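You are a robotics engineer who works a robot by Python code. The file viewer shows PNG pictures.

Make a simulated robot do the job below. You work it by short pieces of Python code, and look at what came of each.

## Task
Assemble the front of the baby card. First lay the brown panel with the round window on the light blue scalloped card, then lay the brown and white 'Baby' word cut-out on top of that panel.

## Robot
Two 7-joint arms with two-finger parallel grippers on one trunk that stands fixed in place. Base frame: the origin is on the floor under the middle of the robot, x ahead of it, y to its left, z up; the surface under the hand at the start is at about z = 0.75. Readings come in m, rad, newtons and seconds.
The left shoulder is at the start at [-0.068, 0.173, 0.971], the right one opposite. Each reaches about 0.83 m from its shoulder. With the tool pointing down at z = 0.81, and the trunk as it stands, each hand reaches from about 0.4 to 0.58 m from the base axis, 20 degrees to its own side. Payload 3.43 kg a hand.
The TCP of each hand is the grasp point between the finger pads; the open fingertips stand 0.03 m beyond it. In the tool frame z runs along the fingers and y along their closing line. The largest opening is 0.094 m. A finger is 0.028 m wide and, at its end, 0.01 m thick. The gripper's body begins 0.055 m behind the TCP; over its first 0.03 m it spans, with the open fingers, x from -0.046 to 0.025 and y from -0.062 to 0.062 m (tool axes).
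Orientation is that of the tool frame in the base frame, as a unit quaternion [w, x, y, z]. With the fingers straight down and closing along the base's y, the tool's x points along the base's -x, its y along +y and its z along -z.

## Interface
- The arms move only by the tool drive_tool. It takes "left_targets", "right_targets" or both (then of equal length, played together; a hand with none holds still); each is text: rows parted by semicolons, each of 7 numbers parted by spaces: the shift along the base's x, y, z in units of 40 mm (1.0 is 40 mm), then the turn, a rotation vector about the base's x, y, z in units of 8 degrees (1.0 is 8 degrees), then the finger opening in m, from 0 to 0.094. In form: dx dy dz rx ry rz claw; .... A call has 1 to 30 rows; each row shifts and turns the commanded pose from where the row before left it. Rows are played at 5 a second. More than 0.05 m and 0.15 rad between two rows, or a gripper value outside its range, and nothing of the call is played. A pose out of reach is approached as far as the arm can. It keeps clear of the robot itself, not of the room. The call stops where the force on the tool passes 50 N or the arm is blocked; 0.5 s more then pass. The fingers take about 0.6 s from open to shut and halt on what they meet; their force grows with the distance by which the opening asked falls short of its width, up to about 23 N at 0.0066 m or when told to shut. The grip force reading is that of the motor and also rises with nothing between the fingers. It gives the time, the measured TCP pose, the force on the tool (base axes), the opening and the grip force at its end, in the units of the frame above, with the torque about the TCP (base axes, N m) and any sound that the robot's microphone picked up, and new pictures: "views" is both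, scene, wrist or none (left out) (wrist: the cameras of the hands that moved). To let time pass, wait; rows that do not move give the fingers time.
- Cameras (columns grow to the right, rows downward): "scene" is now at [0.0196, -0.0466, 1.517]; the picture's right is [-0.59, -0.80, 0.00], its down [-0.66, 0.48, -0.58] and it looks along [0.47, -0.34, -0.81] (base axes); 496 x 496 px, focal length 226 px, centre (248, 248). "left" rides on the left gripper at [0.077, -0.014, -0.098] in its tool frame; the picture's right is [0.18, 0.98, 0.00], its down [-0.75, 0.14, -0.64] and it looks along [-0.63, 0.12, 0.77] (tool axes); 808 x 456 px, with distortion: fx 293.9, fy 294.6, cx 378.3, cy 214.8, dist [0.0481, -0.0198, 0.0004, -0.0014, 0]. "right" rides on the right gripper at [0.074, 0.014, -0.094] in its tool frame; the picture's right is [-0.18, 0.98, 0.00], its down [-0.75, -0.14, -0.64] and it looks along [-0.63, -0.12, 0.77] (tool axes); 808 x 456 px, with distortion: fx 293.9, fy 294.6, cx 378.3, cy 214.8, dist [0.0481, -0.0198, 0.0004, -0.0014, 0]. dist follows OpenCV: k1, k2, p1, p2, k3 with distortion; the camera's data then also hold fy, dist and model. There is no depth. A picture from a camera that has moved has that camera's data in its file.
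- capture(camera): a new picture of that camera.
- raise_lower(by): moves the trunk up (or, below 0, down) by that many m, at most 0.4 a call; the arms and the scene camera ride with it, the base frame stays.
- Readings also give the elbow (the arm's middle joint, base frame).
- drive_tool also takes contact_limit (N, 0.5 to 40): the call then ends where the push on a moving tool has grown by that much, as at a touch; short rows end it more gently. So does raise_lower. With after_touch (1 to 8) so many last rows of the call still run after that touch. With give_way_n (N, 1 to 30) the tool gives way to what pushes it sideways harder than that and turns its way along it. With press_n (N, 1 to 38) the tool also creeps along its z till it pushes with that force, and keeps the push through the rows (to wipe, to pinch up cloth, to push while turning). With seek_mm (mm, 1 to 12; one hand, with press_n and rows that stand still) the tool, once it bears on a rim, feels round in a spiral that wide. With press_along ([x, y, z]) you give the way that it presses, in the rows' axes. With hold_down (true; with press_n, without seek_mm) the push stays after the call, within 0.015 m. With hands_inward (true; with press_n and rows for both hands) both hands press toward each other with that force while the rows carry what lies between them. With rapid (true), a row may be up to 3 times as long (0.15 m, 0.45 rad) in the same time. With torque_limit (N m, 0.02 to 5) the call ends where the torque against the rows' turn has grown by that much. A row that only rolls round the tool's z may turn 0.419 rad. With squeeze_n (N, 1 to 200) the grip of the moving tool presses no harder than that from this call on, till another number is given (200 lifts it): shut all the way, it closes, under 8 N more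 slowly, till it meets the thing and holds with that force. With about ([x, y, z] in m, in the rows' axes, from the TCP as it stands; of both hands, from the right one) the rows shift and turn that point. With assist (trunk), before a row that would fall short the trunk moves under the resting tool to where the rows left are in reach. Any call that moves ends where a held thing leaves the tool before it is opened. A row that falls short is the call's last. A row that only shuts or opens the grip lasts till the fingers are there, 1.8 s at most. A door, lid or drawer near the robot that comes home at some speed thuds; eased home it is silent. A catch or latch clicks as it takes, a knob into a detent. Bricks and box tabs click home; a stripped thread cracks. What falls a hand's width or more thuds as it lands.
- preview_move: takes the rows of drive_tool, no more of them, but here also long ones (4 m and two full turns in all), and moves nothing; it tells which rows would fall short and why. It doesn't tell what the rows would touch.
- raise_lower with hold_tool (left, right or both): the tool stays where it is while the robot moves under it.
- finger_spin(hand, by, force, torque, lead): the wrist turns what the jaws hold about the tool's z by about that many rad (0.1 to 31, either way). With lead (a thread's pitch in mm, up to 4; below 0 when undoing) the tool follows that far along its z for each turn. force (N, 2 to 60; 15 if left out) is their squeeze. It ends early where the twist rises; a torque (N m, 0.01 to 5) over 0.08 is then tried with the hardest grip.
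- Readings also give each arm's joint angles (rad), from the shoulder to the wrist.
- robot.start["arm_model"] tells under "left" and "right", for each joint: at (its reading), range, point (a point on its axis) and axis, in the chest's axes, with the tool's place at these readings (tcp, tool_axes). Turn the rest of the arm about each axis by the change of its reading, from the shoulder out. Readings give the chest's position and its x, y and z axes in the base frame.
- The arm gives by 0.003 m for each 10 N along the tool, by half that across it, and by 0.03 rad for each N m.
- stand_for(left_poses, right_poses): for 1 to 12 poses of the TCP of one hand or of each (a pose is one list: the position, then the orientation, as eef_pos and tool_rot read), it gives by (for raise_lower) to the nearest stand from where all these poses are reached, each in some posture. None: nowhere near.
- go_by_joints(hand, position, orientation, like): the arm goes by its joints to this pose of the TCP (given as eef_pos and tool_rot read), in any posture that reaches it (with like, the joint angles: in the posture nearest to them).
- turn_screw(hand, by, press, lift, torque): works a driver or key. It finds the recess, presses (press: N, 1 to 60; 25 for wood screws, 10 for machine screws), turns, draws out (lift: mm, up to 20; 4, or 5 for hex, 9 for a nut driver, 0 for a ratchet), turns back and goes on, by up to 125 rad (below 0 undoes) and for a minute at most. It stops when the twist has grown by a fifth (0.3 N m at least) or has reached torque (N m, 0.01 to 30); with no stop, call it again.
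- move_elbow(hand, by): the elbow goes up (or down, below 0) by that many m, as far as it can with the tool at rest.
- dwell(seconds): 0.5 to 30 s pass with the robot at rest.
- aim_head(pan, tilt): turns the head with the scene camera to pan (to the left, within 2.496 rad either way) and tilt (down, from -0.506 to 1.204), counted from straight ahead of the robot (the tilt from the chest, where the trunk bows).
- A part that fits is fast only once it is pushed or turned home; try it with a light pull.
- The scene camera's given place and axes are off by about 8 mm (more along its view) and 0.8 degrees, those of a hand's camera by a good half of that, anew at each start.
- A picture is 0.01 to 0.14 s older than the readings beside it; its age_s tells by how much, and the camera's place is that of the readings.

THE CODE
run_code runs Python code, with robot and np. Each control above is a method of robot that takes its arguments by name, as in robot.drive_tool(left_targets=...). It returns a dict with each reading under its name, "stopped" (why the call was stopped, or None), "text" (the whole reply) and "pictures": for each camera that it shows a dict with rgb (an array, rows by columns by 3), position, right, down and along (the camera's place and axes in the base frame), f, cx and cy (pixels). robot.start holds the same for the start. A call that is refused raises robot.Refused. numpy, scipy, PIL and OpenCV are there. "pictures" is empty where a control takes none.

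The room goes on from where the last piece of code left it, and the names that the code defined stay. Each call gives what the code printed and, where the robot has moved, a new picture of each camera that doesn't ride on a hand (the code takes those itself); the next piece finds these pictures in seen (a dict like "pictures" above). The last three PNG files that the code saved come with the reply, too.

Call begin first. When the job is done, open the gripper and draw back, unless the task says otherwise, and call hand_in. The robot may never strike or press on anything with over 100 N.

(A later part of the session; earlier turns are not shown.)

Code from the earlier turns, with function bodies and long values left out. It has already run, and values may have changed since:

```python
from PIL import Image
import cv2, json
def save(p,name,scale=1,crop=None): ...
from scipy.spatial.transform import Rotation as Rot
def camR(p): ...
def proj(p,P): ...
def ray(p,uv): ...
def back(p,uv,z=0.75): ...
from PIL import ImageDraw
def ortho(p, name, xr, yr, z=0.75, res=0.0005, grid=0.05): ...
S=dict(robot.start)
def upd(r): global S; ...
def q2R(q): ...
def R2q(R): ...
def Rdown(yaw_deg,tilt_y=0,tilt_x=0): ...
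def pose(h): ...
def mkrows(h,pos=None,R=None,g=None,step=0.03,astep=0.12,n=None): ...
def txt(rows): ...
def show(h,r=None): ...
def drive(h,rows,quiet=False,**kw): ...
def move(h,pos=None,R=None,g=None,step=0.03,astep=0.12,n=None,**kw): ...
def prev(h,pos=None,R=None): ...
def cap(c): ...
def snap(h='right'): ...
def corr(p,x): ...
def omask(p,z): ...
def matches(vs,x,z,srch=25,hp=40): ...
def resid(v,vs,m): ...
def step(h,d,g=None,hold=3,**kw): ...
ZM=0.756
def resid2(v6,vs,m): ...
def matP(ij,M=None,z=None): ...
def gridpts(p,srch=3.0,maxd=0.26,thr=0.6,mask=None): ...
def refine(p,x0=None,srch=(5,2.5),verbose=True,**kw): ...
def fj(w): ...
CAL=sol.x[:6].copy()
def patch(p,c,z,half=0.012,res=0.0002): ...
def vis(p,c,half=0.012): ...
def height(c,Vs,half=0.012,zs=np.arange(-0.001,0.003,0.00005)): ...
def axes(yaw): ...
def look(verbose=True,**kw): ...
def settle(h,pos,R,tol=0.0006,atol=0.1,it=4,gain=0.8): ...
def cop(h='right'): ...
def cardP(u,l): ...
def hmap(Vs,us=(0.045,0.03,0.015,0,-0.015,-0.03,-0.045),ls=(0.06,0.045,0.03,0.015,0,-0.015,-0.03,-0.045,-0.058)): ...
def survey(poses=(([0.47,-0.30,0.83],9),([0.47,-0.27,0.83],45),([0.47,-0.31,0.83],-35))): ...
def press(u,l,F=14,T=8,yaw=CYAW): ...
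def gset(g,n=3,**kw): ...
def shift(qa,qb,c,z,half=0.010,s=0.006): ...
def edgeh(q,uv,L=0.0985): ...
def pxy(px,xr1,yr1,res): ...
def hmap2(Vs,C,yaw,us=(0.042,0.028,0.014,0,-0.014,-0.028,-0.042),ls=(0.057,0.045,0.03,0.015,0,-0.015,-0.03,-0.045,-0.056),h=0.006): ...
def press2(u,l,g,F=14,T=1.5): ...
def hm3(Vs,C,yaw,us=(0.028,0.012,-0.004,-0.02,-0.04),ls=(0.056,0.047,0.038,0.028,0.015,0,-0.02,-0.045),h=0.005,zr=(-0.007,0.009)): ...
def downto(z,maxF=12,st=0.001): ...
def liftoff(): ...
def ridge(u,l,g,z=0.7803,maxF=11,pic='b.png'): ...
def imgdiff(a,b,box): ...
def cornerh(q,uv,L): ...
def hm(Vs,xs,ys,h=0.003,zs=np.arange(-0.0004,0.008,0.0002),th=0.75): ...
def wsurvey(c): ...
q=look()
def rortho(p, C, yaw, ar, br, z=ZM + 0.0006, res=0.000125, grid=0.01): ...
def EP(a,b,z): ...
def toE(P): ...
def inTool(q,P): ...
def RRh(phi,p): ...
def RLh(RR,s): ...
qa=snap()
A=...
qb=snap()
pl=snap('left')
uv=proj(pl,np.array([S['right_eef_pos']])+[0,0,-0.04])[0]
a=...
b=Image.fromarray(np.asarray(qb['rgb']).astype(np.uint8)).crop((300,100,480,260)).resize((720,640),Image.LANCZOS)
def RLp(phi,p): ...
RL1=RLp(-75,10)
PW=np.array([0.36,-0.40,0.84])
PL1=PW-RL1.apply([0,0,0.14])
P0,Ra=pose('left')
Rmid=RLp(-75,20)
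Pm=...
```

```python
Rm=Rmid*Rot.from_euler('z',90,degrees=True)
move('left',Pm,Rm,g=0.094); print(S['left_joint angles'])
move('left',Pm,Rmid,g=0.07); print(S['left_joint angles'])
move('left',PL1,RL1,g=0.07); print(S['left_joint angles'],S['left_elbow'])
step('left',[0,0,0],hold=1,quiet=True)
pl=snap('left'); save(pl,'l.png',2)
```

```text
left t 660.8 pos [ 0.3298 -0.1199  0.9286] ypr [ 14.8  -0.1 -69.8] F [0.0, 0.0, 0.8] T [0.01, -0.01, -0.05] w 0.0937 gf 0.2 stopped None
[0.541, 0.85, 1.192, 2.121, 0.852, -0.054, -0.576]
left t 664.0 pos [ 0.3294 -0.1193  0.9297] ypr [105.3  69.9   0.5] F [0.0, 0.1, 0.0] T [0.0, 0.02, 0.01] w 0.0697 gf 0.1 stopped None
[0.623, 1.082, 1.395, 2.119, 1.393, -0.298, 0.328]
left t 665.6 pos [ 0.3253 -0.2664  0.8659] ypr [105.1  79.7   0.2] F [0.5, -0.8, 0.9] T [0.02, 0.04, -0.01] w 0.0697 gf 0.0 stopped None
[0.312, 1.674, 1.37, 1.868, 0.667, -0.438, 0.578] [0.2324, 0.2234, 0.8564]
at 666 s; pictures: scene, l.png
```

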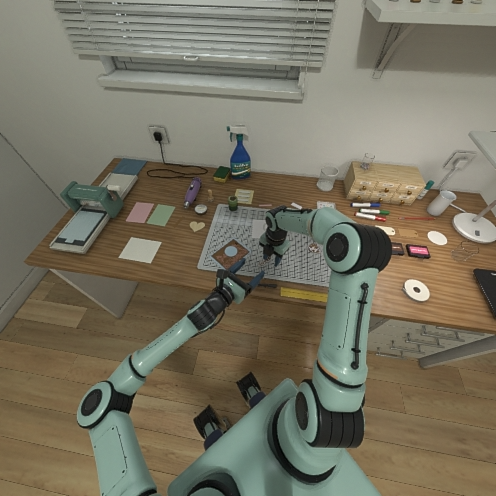

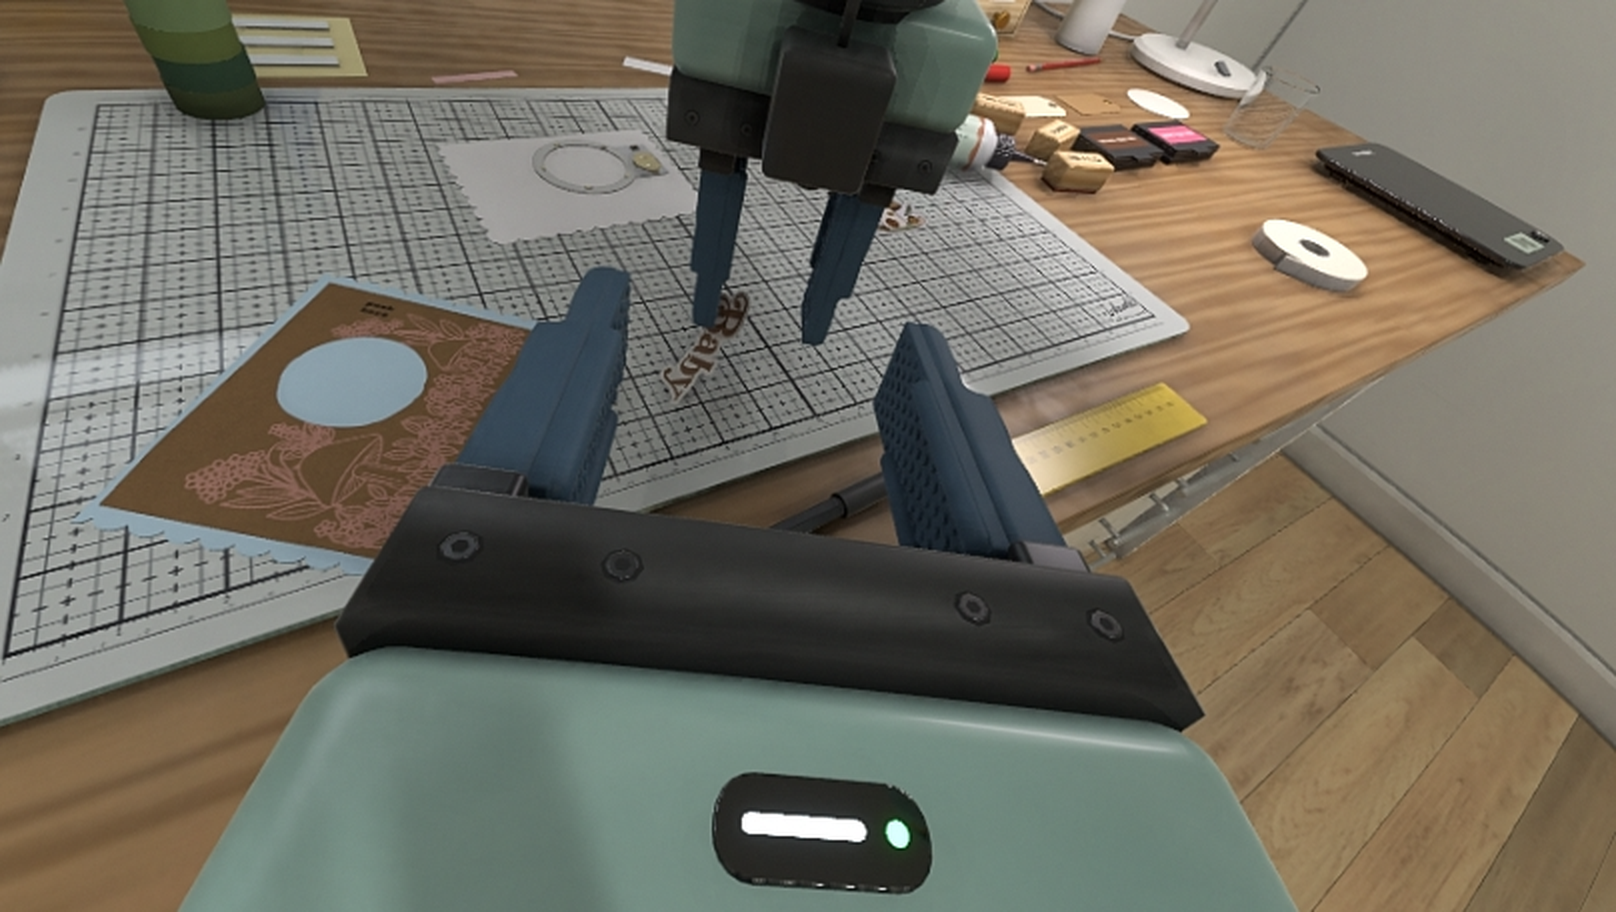

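```python
def two(name='o1.png',off=(0,0,-0.05),hw=70,sc=5):
    pr=snap('right'); pl=snap('left')
    c=pose('right')[0]+np.array(off); A=[]
    for p in (pl,pr):
        uv=proj(p,c[None])[0]; u,v=int(uv[0]),int(uv[1])
        A.append(np.array(Image.fromarray(np.asarray(p['rgb']).astype(np.uint8)).crop((u-hw,v-hw,u+hw,v+hw)).resize((2*hw*sc,2*hw*sc),Image.LANCZOS)))
    Image.fromarray(np.hstack(A)).save(name); return pl,pr
move('right',[0.35,-0.40,0.835],step=0.003); step('right',[0,0,0],hold=3,quiet=True)
two('o0.png')
move('right',[0.35,-0.40,0.858],step=0.003); step('right',[0,0,0],hold=6,quiet=True)
pl,pr=two('o1.png')
```

```text
right t 667.9 pos [ 0.3508 -0.4008  0.8329] ypr [ 1.054e+02 -1.000e-01 -1.000e-01] F [-0.7, -0.2, -0.1] T [0.0, -0.02, -0.01] w 0.0402 gf 0.0 stopped None
right t 671.7 pos [ 0.3492 -0.4001  0.8606] ypr [ 1.054e+02 -1.000e-01 -1.000e-01] F [0.6, -0.3, -0.4] T [0.01, 0.02, 0.0] w 0.0402 gf 0.1 stopped None
at 674 s; pictures: scene, o0.png, o1.png
```

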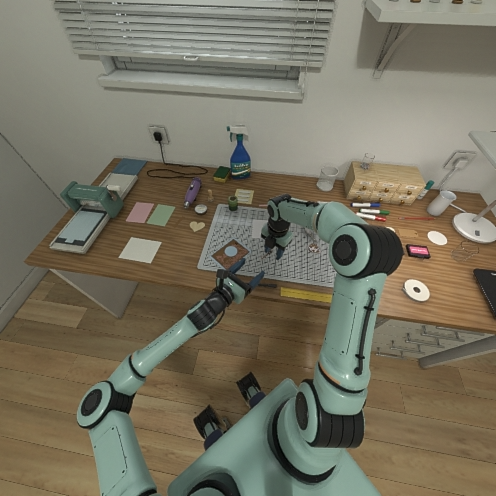

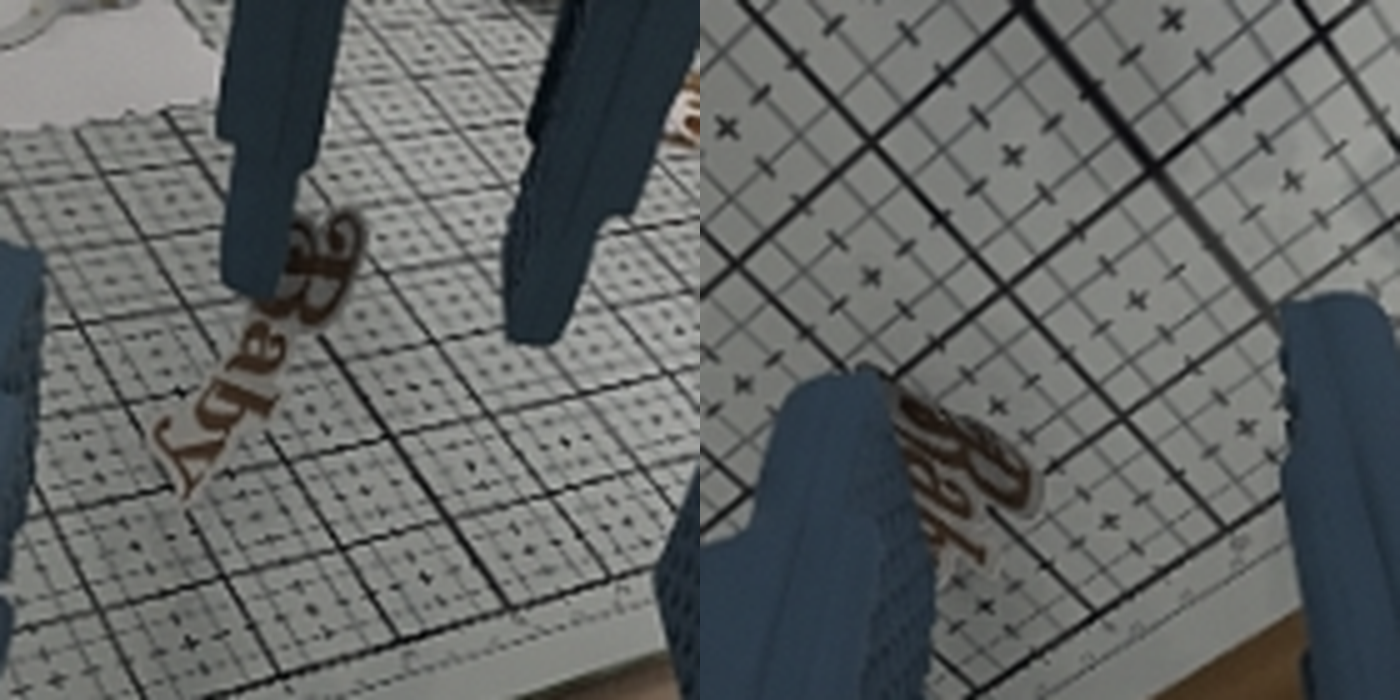

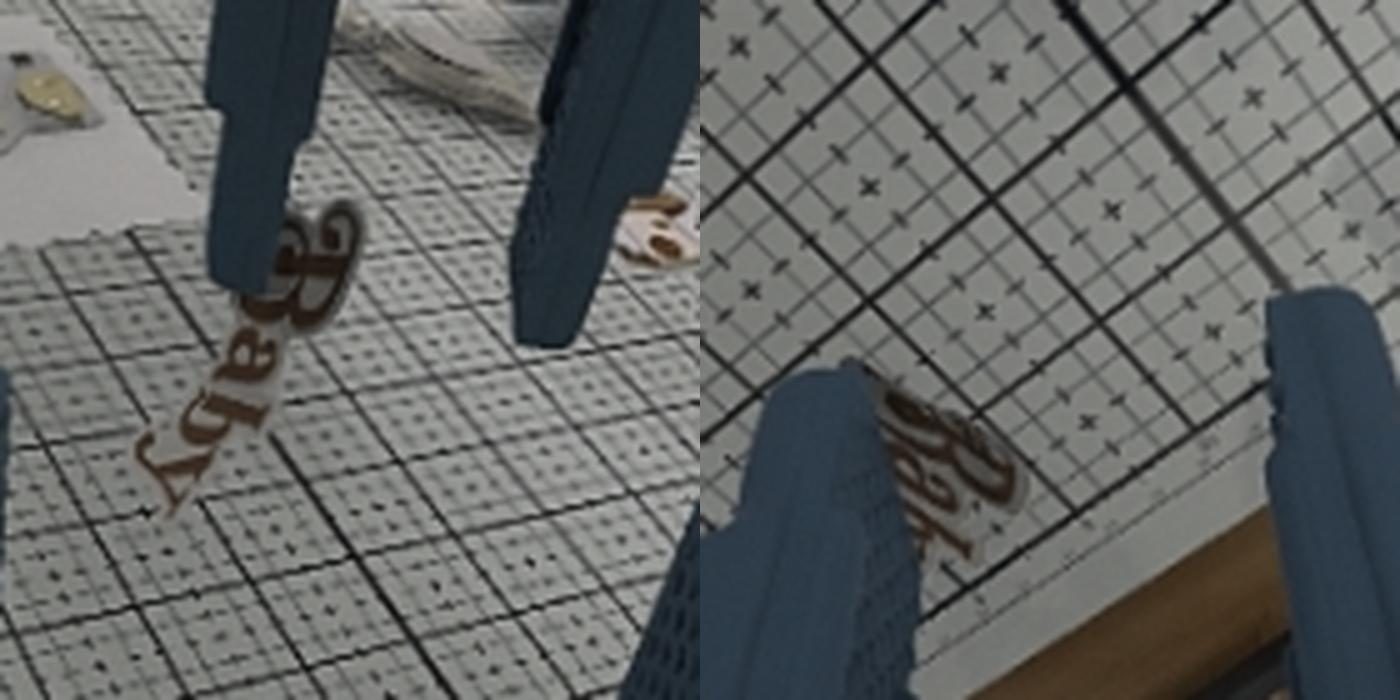

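```python
print(CAL)
Image.fromarray(np.hstack([ortho(pl,None,(0.36,0.56),(-0.50,-0.34),z=ZM,res=0.0003,grid=0.02),ortho(corr(pr,CAL),None,(0.36,0.56),(-0.50,-0.34),z=ZM,res=0.0003,grid=0.02)])).save('o0.png')
for s in ((8,4,2.5),(11,5,2.5)):
    try:
        xl,G=refine(pl,np.zeros(6),srch=s)
    except Exception as e: print(e)
```

```text
[ 0.00946583  0.00028142 -0.01385714  0.00906943 -0.00109128 -0.00863493]
too many indices for array: array is 1-dimensional, but 2 were indexed
too many indices for array: array is 1-dimensional, but 2 were indexed
at 674 s; pictures: o0.png
```

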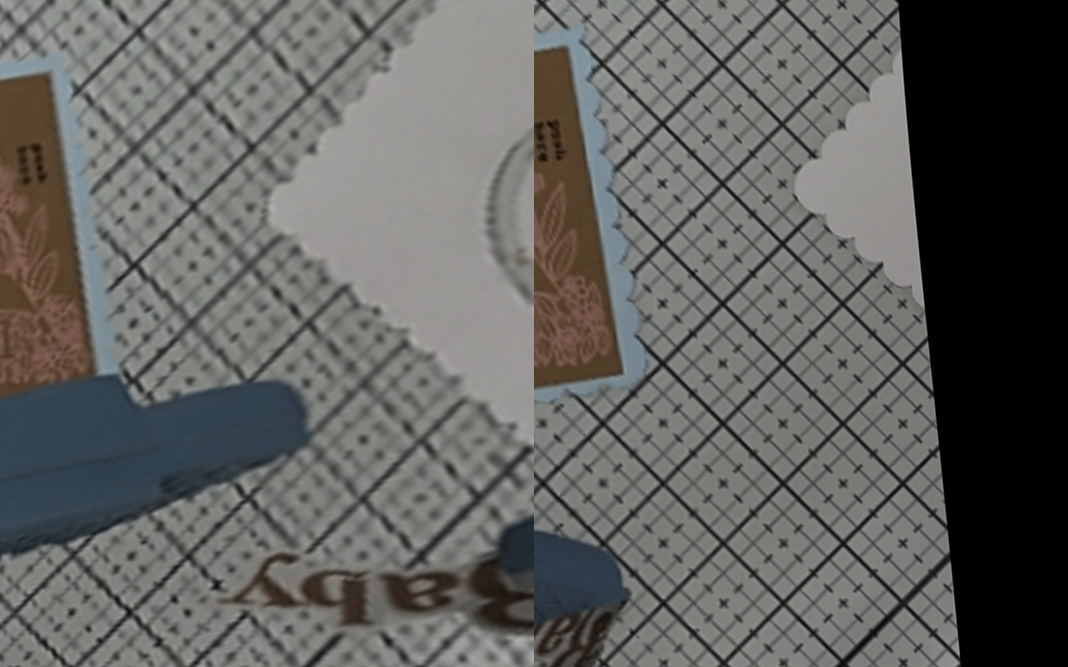

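```python
def lmask(p):
    a=np.asarray(p['rgb']).astype(int); m=((a[...,2]-a[...,0])>18)|(cv2.blur(a.sum(-1).astype(np.float32),(7,7))<170)
    m=cv2.dilate(m.astype(np.uint8),np.ones((3,3),np.uint8))
    o=np.where(m>0,0,255).astype(np.uint8); o[255:,:]=np.where((np.arange(808)>150)&(np.arange(808)<620),0,o[255:,:]); return o
xl,G=refine(pl,np.zeros(6),srch=(11,5,2.5),maxd=0.48,mask=lmask(pl),thr=0.55)
CALL=xl.copy()
im=Image.fromarray(np.asarray(pl['rgb']).astype(np.uint8)).resize((1616,912)); d=ImageDraw.Draw(im)
for g in G: d.ellipse([g[2]*2-3,g[3]*2-3,g[2]*2+3,g[3]*2+3],outline=(255,0,0))
qr=look()
for s in(-1,1):
    for xx in(-0.013,0.013):
        u=proj(corr(pl,xl),(qr['vp']+qr['vR'].apply([xx,s*0.0201,0.0303]))[None])[0]*2; d.ellipse([u[0]-2,u[1]-2,u[0]+2,u[1]+2],outline=(255,255,0))
        PLt,RLt=pose('left')
        u=proj(corr(pl,xl),(PLt+RLt.apply([xx,s*0.0349,0.0303]))[None])[0]*2; d.ellipse([u[0]-2,u[1]-2,u[0]+2,u[1]+2],outline=(0,255,0))
im.save('l.png')
```

```text
109 med px 0.11 [ 6.6 -1.9 -8.6  6.7 -2.1 -7.7]
29 med px 0.04 [  8.2   0.2 -14.1   7.2   1.8  -9.5]
visual tcp [ 0.3489 -0.3994  0.8606] tip [ 0.3489 -0.3995  0.8303] [1.0541e+02 9.0000e-02 1.0000e-02]
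at 676 s; pictures: l.png
```

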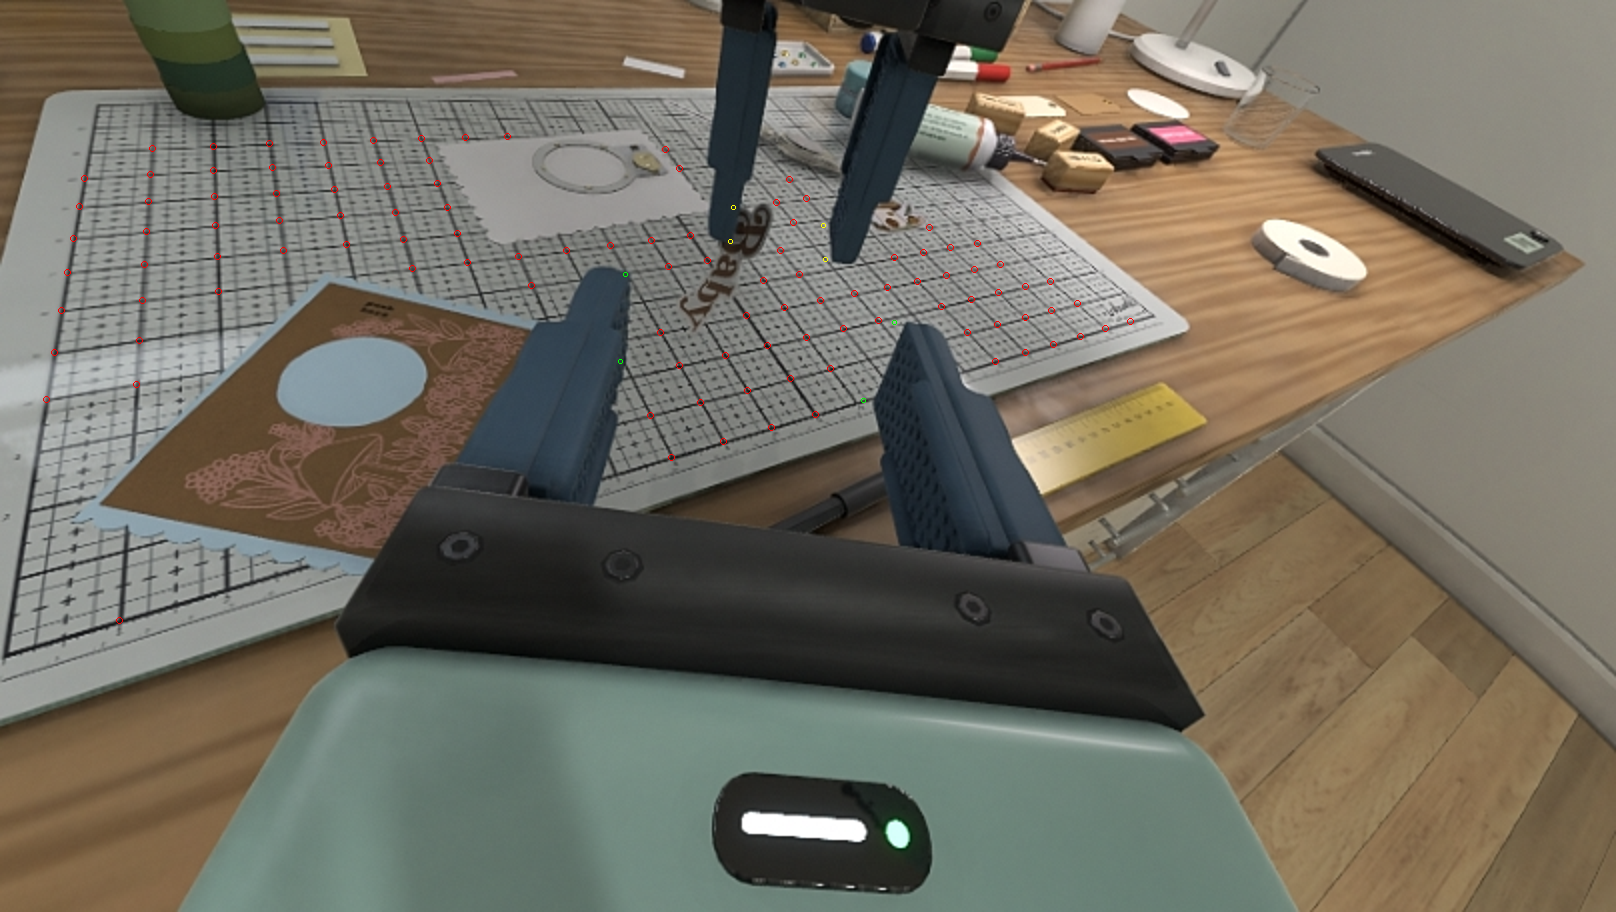

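```python
from scipy.optimize import minimize
from scipy.ndimage import map_coordinates
def brown(rgb):
    a=np.asarray(rgb).astype(np.float32); return (a[...,0]-a[...,2])/(a.sum(-1)+30)
WC0=EP(-0.004,-0.0333,ZM+0.0008); RW0=Rot.from_euler('z',218.9,degrees=True)
gx,gy=np.meshgrid(np.arange(-0.035,0.0351,0.0005),np.arange(-0.015,0.0151,0.0005))
TP=np.c_[gx.ravel(),gy.ravel(),np.zeros(gx.size)]
uv=proj(q,WC0+RW0.apply(TP)); TB=map_coordinates(brown(q['rgb']),[uv[:,1],uv[:,0]],order=1)
TRGB=np.stack([map_coordinates(np.asarray(q['rgb'])[...,i].astype(float),[uv[:,1],uv[:,0]],order=1) for i in range(3)],-1)
Image.fromarray(TRGB.reshape(*gx.shape,3)[::-1].astype(np.uint8)).resize((141*8,61*8),Image.LANCZOS).save('t.png')
def wcost(x,Vs,P0,R0_,sig,sel):
    P=P0+x[:3]*0.001; R=Rot.from_rotvec(np.radians(x[3:]*2))*R0_; X=P+R.apply(TP[sel]); c=0
    for p,B,M in Vs:
        uv=proj(p,X); v=map_coordinates(B,[uv[:,1],uv[:,0]],order=1); w=map_coordinates(M,[uv[:,1],uv[:,0]],order=1)+1e-6
        t=sig[sel]; mv=(w*v).sum()/w.sum(); mt=(w*t).sum()/w.sum()
        c-=(w*(v-mv)*(t-mt)).sum()/np.sqrt((w*(v-mv)**2).sum()*(w*(t-mt)**2).sum()+1e-12)
    return c/len(Vs)
def wfit(ps,P0,R0_,blurs=(2.5,1.2,0.5),sel=None):
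    if sel is None: sel=np.ones(len(TP),bool)
    for bl in blurs:
        Vs=[]
        for p in ps:
            B=brown(p['rgb']); M=(B>-0.04).astype(np.float32); M=cv2.erode(M,np.ones((2,2)))
            Vs.append((p,cv2.GaussianBlur(np.maximum(B,0)*M,(0,0),bl)/(cv2.GaussianBlur(M,(0,0),bl)+1e-3),cv2.GaussianBlur(M,(0,0),0.7)))
        sig=cv2.GaussianBlur(TB.reshape(gx.shape),(0,0),bl*1.2).ravel()
        s=minimize(wcost,np.zeros(6),args=(Vs,P0,R0_,sig,sel),method='Powell',options=dict(xtol=0.02,ftol=1e-5,direc=np.eye(6)*0.5))
        P0=P0+s.x[:3]*0.001; R0_=Rot.from_rotvec(np.radians(s.x[3:]*2))*R0_
    return P0,R0_,-s.fun
def wshow(ps,P,R,name='o1.png',hw=60,sc=6):
    A=[]
    cs=cv2.findContours(cv2.resize((TB.reshape(gx.shape)),None,fx=2,fy=2).__gt__(0.075).astype(np.uint8),cv2.RETR_LIST,cv2.CHAIN_APPROX_NONE)[0]
    pts=np.vstack([c[:,0] for c in cs])[::2]; X=P+R.apply(np.c_[-0.035+(pts[:,0]-0.5)*0.00025,-0.015+(pts[:,1]-0.5)*0.00025,np.zeros(len(pts))])
    for p in ps:
        u,v=proj(p,P[None])[0].astype(int); im=Image.fromarray(np.asarray(p['rgb']).astype(np.uint8)).crop((u-hw,v-hw,u+hw,v+hw)).resize((2*hw*sc,2*hw*sc),Image.LANCZOS); d=ImageDraw.Draw(im)
        for a in (proj(p,X)-[u-hw,v-hw]+0.5)*sc: d.point(tuple(a),fill=(0,255,0))
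        A.append(np.array(im))
    Image.fromarray(np.hstack(A)).save(name)
plc=corr(pl,CALL)
# landmarks picked in the left picture give a first guess
def rayp(p,uv):
    return p['position'],ray(p,uv)
best=[]
for sl in (25,40,55):
    Rg=qr['vR']*Rot.from_matrix(np.array([[-1,0,0],[0,1,0],[0,0,-1]]).T)*Rot.from_euler('y',sl,degrees=True)*Rot.from_euler('z',-12,degrees=True)
    Pg=qr['vp']+qr['vR'].apply([0,-0.021,0.029])-Rg.apply([-0.022,-0.006,0])
    P_,R_,sc=wfit([plc,qr],Pg,Rg); best.append((sc,P_,R_))
    print(sl,round(sc,3),np.round(P_,4),np.round(R_.as_matrix().T,2).tolist())
sc,PWd,RWd=max(best,key=lambda t:t[0]); wshow([plc,qr],PWd,RWd)
```

```text
25 0.866 [ 0.3666 -0.3829  0.8145] [[0.16, 0.78, -0.6], [-0.86, 0.41, 0.3], [0.48, 0.47, 0.74]]
40 0.866 [ 0.3666 -0.3829  0.8145] [[0.16, 0.78, -0.6], [-0.86, 0.41, 0.3], [0.48, 0.47, 0.74]]
55 0.634 [ 0.3677 -0.3792  0.8175] [[0.13, 0.73, -0.68], [-0.99, 0.04, -0.15], [-0.09, 0.69, 0.72]]
at 676 s; pictures: t.png, o1.png
```

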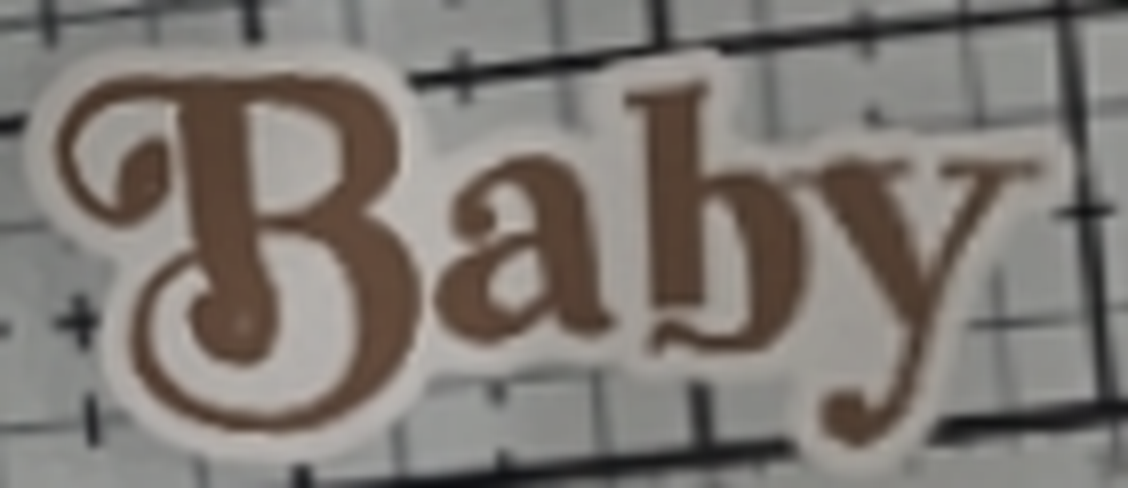

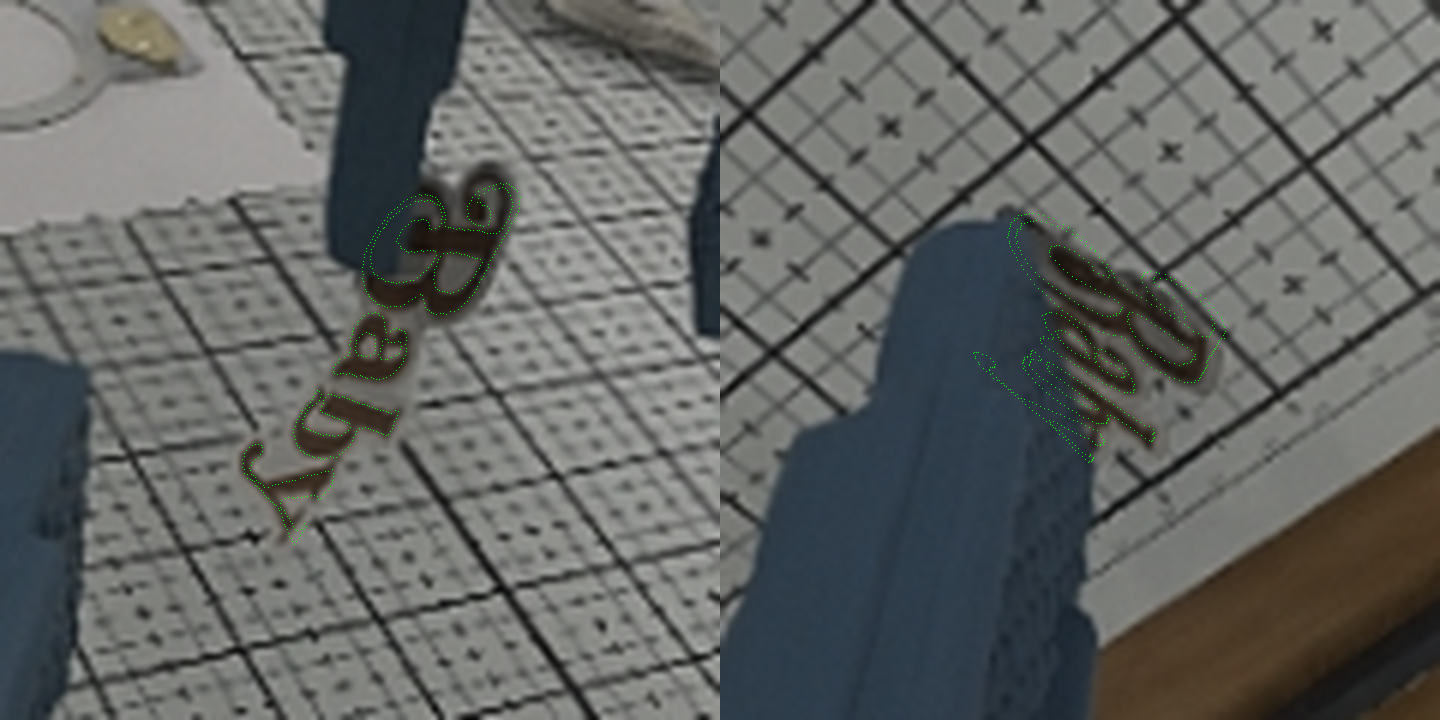

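```python
WT_P=qr['vR'].inv().apply(PWd-qr['vp']); WT_R=qr['vR'].inv()*RWd
move('right',[0.35,-0.40,0.898],step=0.004); step('right',[0,0,0],hold=2,quiet=True)
def lgrasp(P,R,back=0.0,xw=0.021,tipy=-0.011):
    M=R.as_matrix(); RL_=Rot.from_matrix(np.stack([-M[:,0],-M[:,2],-M[:,1]],1))
    return P+R.apply([xw,tipy+0.0303+back,0.0]),RL_
qr=look()
PWd=qr['vp']+qr['vR'].apply(WT_P); RWd=qr['vR']*WT_R
PLg,RLg=lgrasp(PWd,RWd,0.06); print(PLg,np.round(RLg.as_matrix().T,2),np.linalg.det(RLg.as_matrix()))
prev('left',PLg,RLg)
PLg0,_=lgrasp(PWd,RWd,0.0)
rows=mkrows('left',PLg,RLg,0.02,n=1)+[[*((PLg0-PLg)/0.04),0,0,0,0.02]]
print(robot.preview_move(left_targets=txt(rows))['text'], S['right_elbow'])
```

```text
right t 680.5 pos [ 0.35   -0.4015  0.8968] ypr [ 1.054e+02 -1.000e-01 -1.000e-01] F [-0.4, -0.2, 0.5] T [-0.01, 0.0, 0.01] w 0.0402 gf 0.1 stopped None
7 med px 0.01 [ 10.5   1.1 -14.1   7.1   0.1  -9.9]
visual tcp [ 0.349  -0.403   0.8968] tip [ 0.349  -0.403   0.8665] [ 1.0544e+02 -0.0000e+00  2.0000e-02]
[ 0.30150827 -0.33781798  0.86171329] [[-0.16 -0.78  0.6 ]
 [-0.48 -0.47 -0.74]
 [ 0.86 -0.4  -0.3 ]] 1.0000000000000007
every row is in reach
every row is in reach [0.0782, -0.335, 1.2098]
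at 682 s; pictures: scene
```

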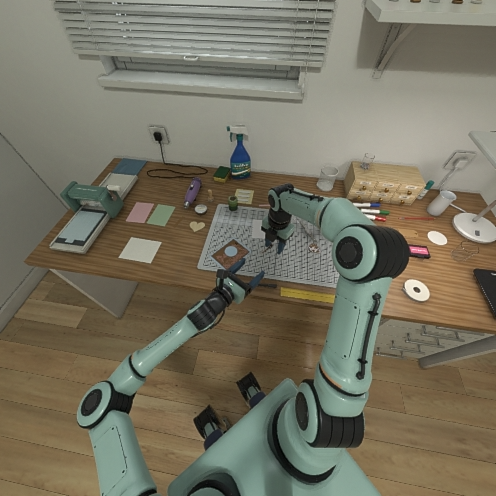

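```python
plA=corr(snap('left'),CALL)
PWd,RWd,sc=wfit([plA,qr],PWd,RWd); print(sc,np.round(PWd,4),np.round(RWd.as_matrix().T,2).tolist())
wshow([plA,qr],PWd,RWd,'o0.png')
PLg,RLg=lgrasp(PWd,RWd,0.06)
move('left',PLg,RLg,g=0.03,step=0.01,astep=0.08); settle('left',PLg,RLg); print(S['left_joint angles'],S['left_elbow'])
pl=snap('left'); qr=look()
save(pl,'l.png',2); save(qr,'r.png',2)
```

```text
0.80531657 [ 0.3682 -0.3836  0.8504] [[0.2, 0.74, -0.64], [-0.86, 0.45, 0.26], [0.48, 0.5, 0.72]]
left t 688.2 pos [ 0.304  -0.3316  0.8558] ypr [ 74.9  39.7 -70.9] F [-0.4, 0.8, -0.3] T [-0.02, 0.0, 0.02] w 0.0296 gf 0.0 stopped None
left t 691.0 pos [ 0.3053 -0.3329  0.8562] ypr [ 74.9  40.3 -70.7] F [0.2, 0.5, 0.7] T [-0.01, 0.02, -0.01] w 0.0296 gf 0.1 stopped None
[-0.241, 1.785, 1.26, 1.703, -0.005, -1.532, 0.604] [0.2177, 0.0437, 0.8821]
7 med px 0.01 [ 10.5   1.  -14.1   6.9  -0.1  -9.9]
visual tcp [ 0.349  -0.403   0.8968] tip [ 0.349  -0.403   0.8665] [ 1.0544e+02 -1.0000e-02  3.0000e-02]
at 691 s; pictures: scene, o0.png, l.png, r.png
```

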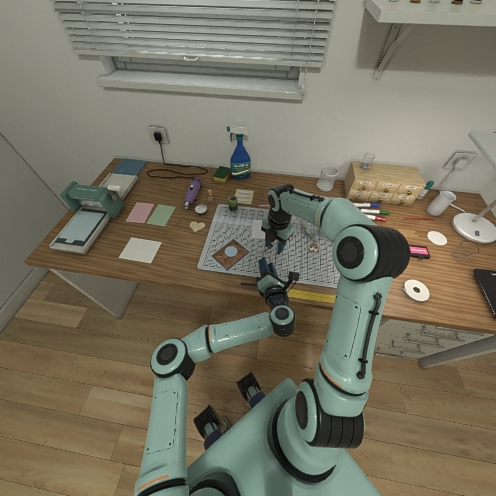

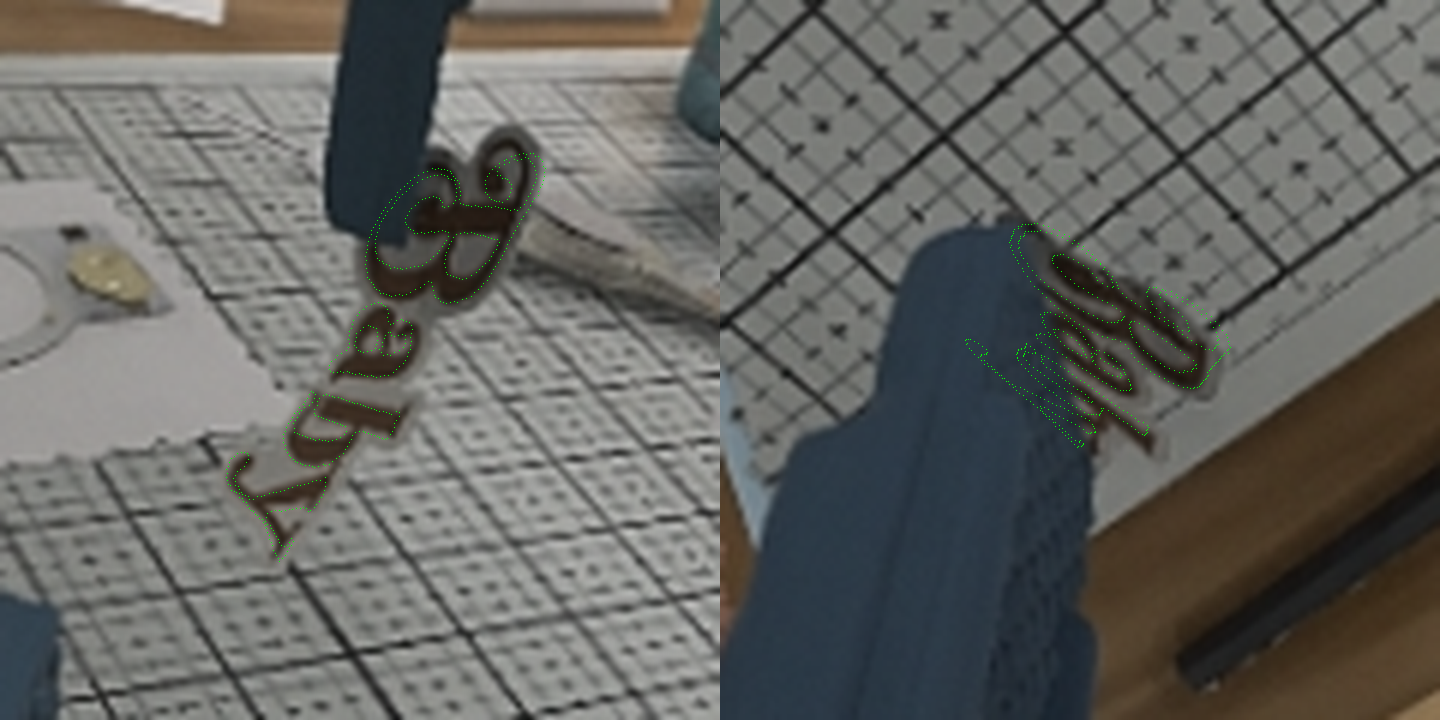

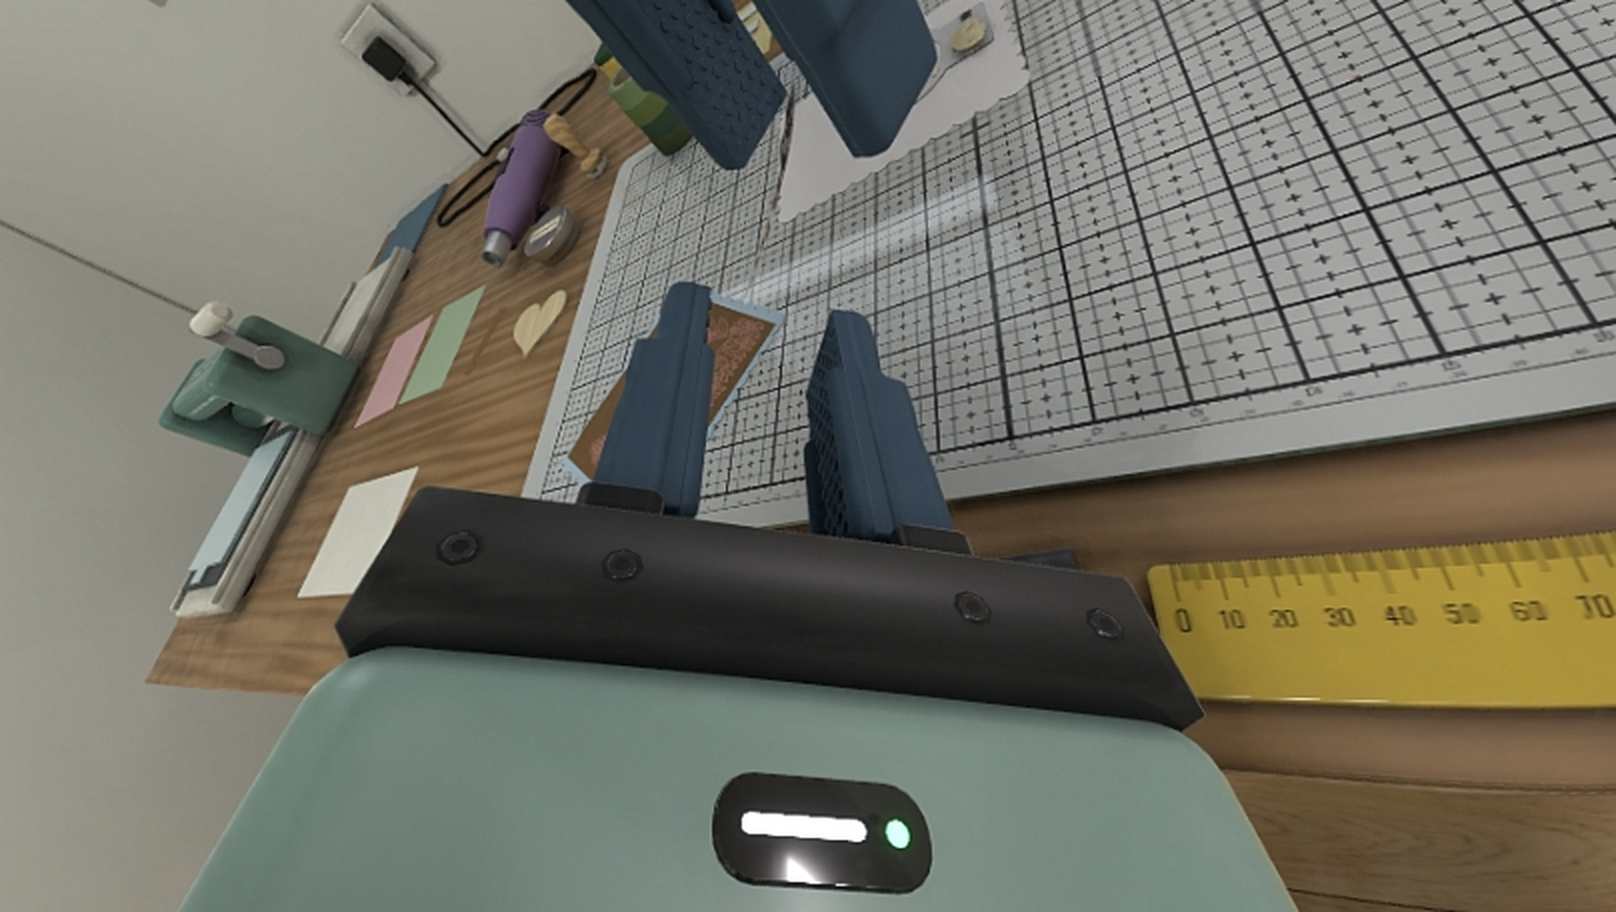

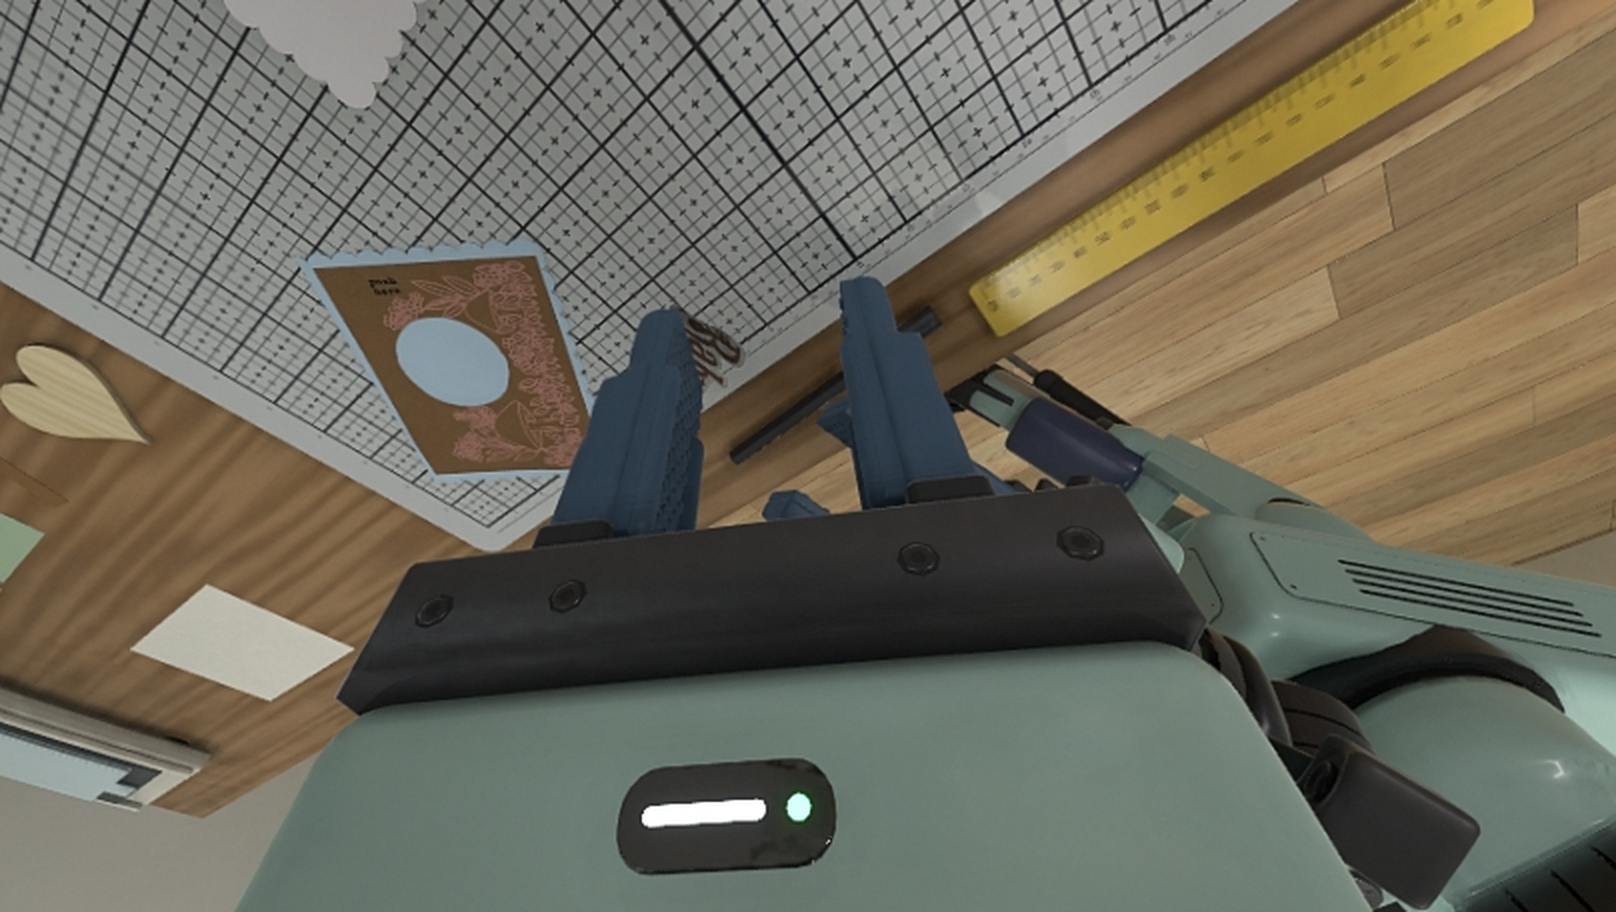

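```python
def lview(name='o1.png',crop=(320,20,470,200),sc=5):
    pl=snap('left'); plc=corr(pl,CALL); P,R=pose('left')
    Wl=R.inv().apply(PWd+RWd.apply(np.array([[0.032,0.005,0],[0.019,-0.012,0],[0.007,0.011,0],[-0.02,0.012,0],[-0.02,-0.012,0]]))-P)
    im=Image.fromarray(np.asarray(pl['rgb']).astype(np.uint8)).crop(crop); im=im.resize((im.width*sc,im.height*sc),Image.LANCZOS); d=ImageDraw.Draw(im)
    for w in Wl:
        for yy,col in((0.0015,(0,255,0)),(0.0065,(255,255,0)),(-0.0035,(255,0,255))):
            u=(proj(plc,(P+R.apply([w[0],yy,w[2]]))[None])[0]-crop[:2]+0.5)*sc; d.ellipse([u[0]-2,u[1]-2,u[0]+2,u[1]+2],outline=col)
    print(np.round(Wl*1000,1).tolist())
    pr=snap('right'); b=Image.fromarray(np.asarray(pr['rgb']).astype(np.uint8)).crop((300,100,480,280)).resize((im.height,im.height),Image.LANCZOS)
    Image.fromarray(np.hstack([np.array(im),np.array(b)])).save(name); return pl
lview('o0.png')
PLg,RLg=lgrasp(PWd,RWd,0.028)
move('left',PLg,RLg,g=0.02,step=0.005); settle('left',PLg,RLg)
pl=lview()
```

```text
[[-10.8, -0.7, 73.0], [2.0, -0.6, 90.1], [14.2, -0.5, 67.2], [41.2, -0.3, 66.4], [41.0, -0.3, 90.4]]
left t 692.8 pos [ 0.3313 -0.3471  0.8504] ypr [ 75.2  39.6 -70.3] F [0.9, 0.5, -1.1] T [-0.02, 0.03, 0.01] w 0.0197 gf 0.1 stopped None
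left t 695.7 pos [ 0.3311 -0.3473  0.8506] ypr [ 75.4  39.9 -70.8] F [0.1, 0.3, 0.0] T [-0.03, -0.03, 0.01] w 0.0197 gf 0.0 stopped None
[[-12.3, 0.8, 43.1], [0.7, 0.9, 60.1], [12.7, 0.8, 37.1], [39.7, 0.8, 36.1], [39.7, 1.0, 60.1]]
at 696 s; pictures: scene, o0.png, o1.png
```

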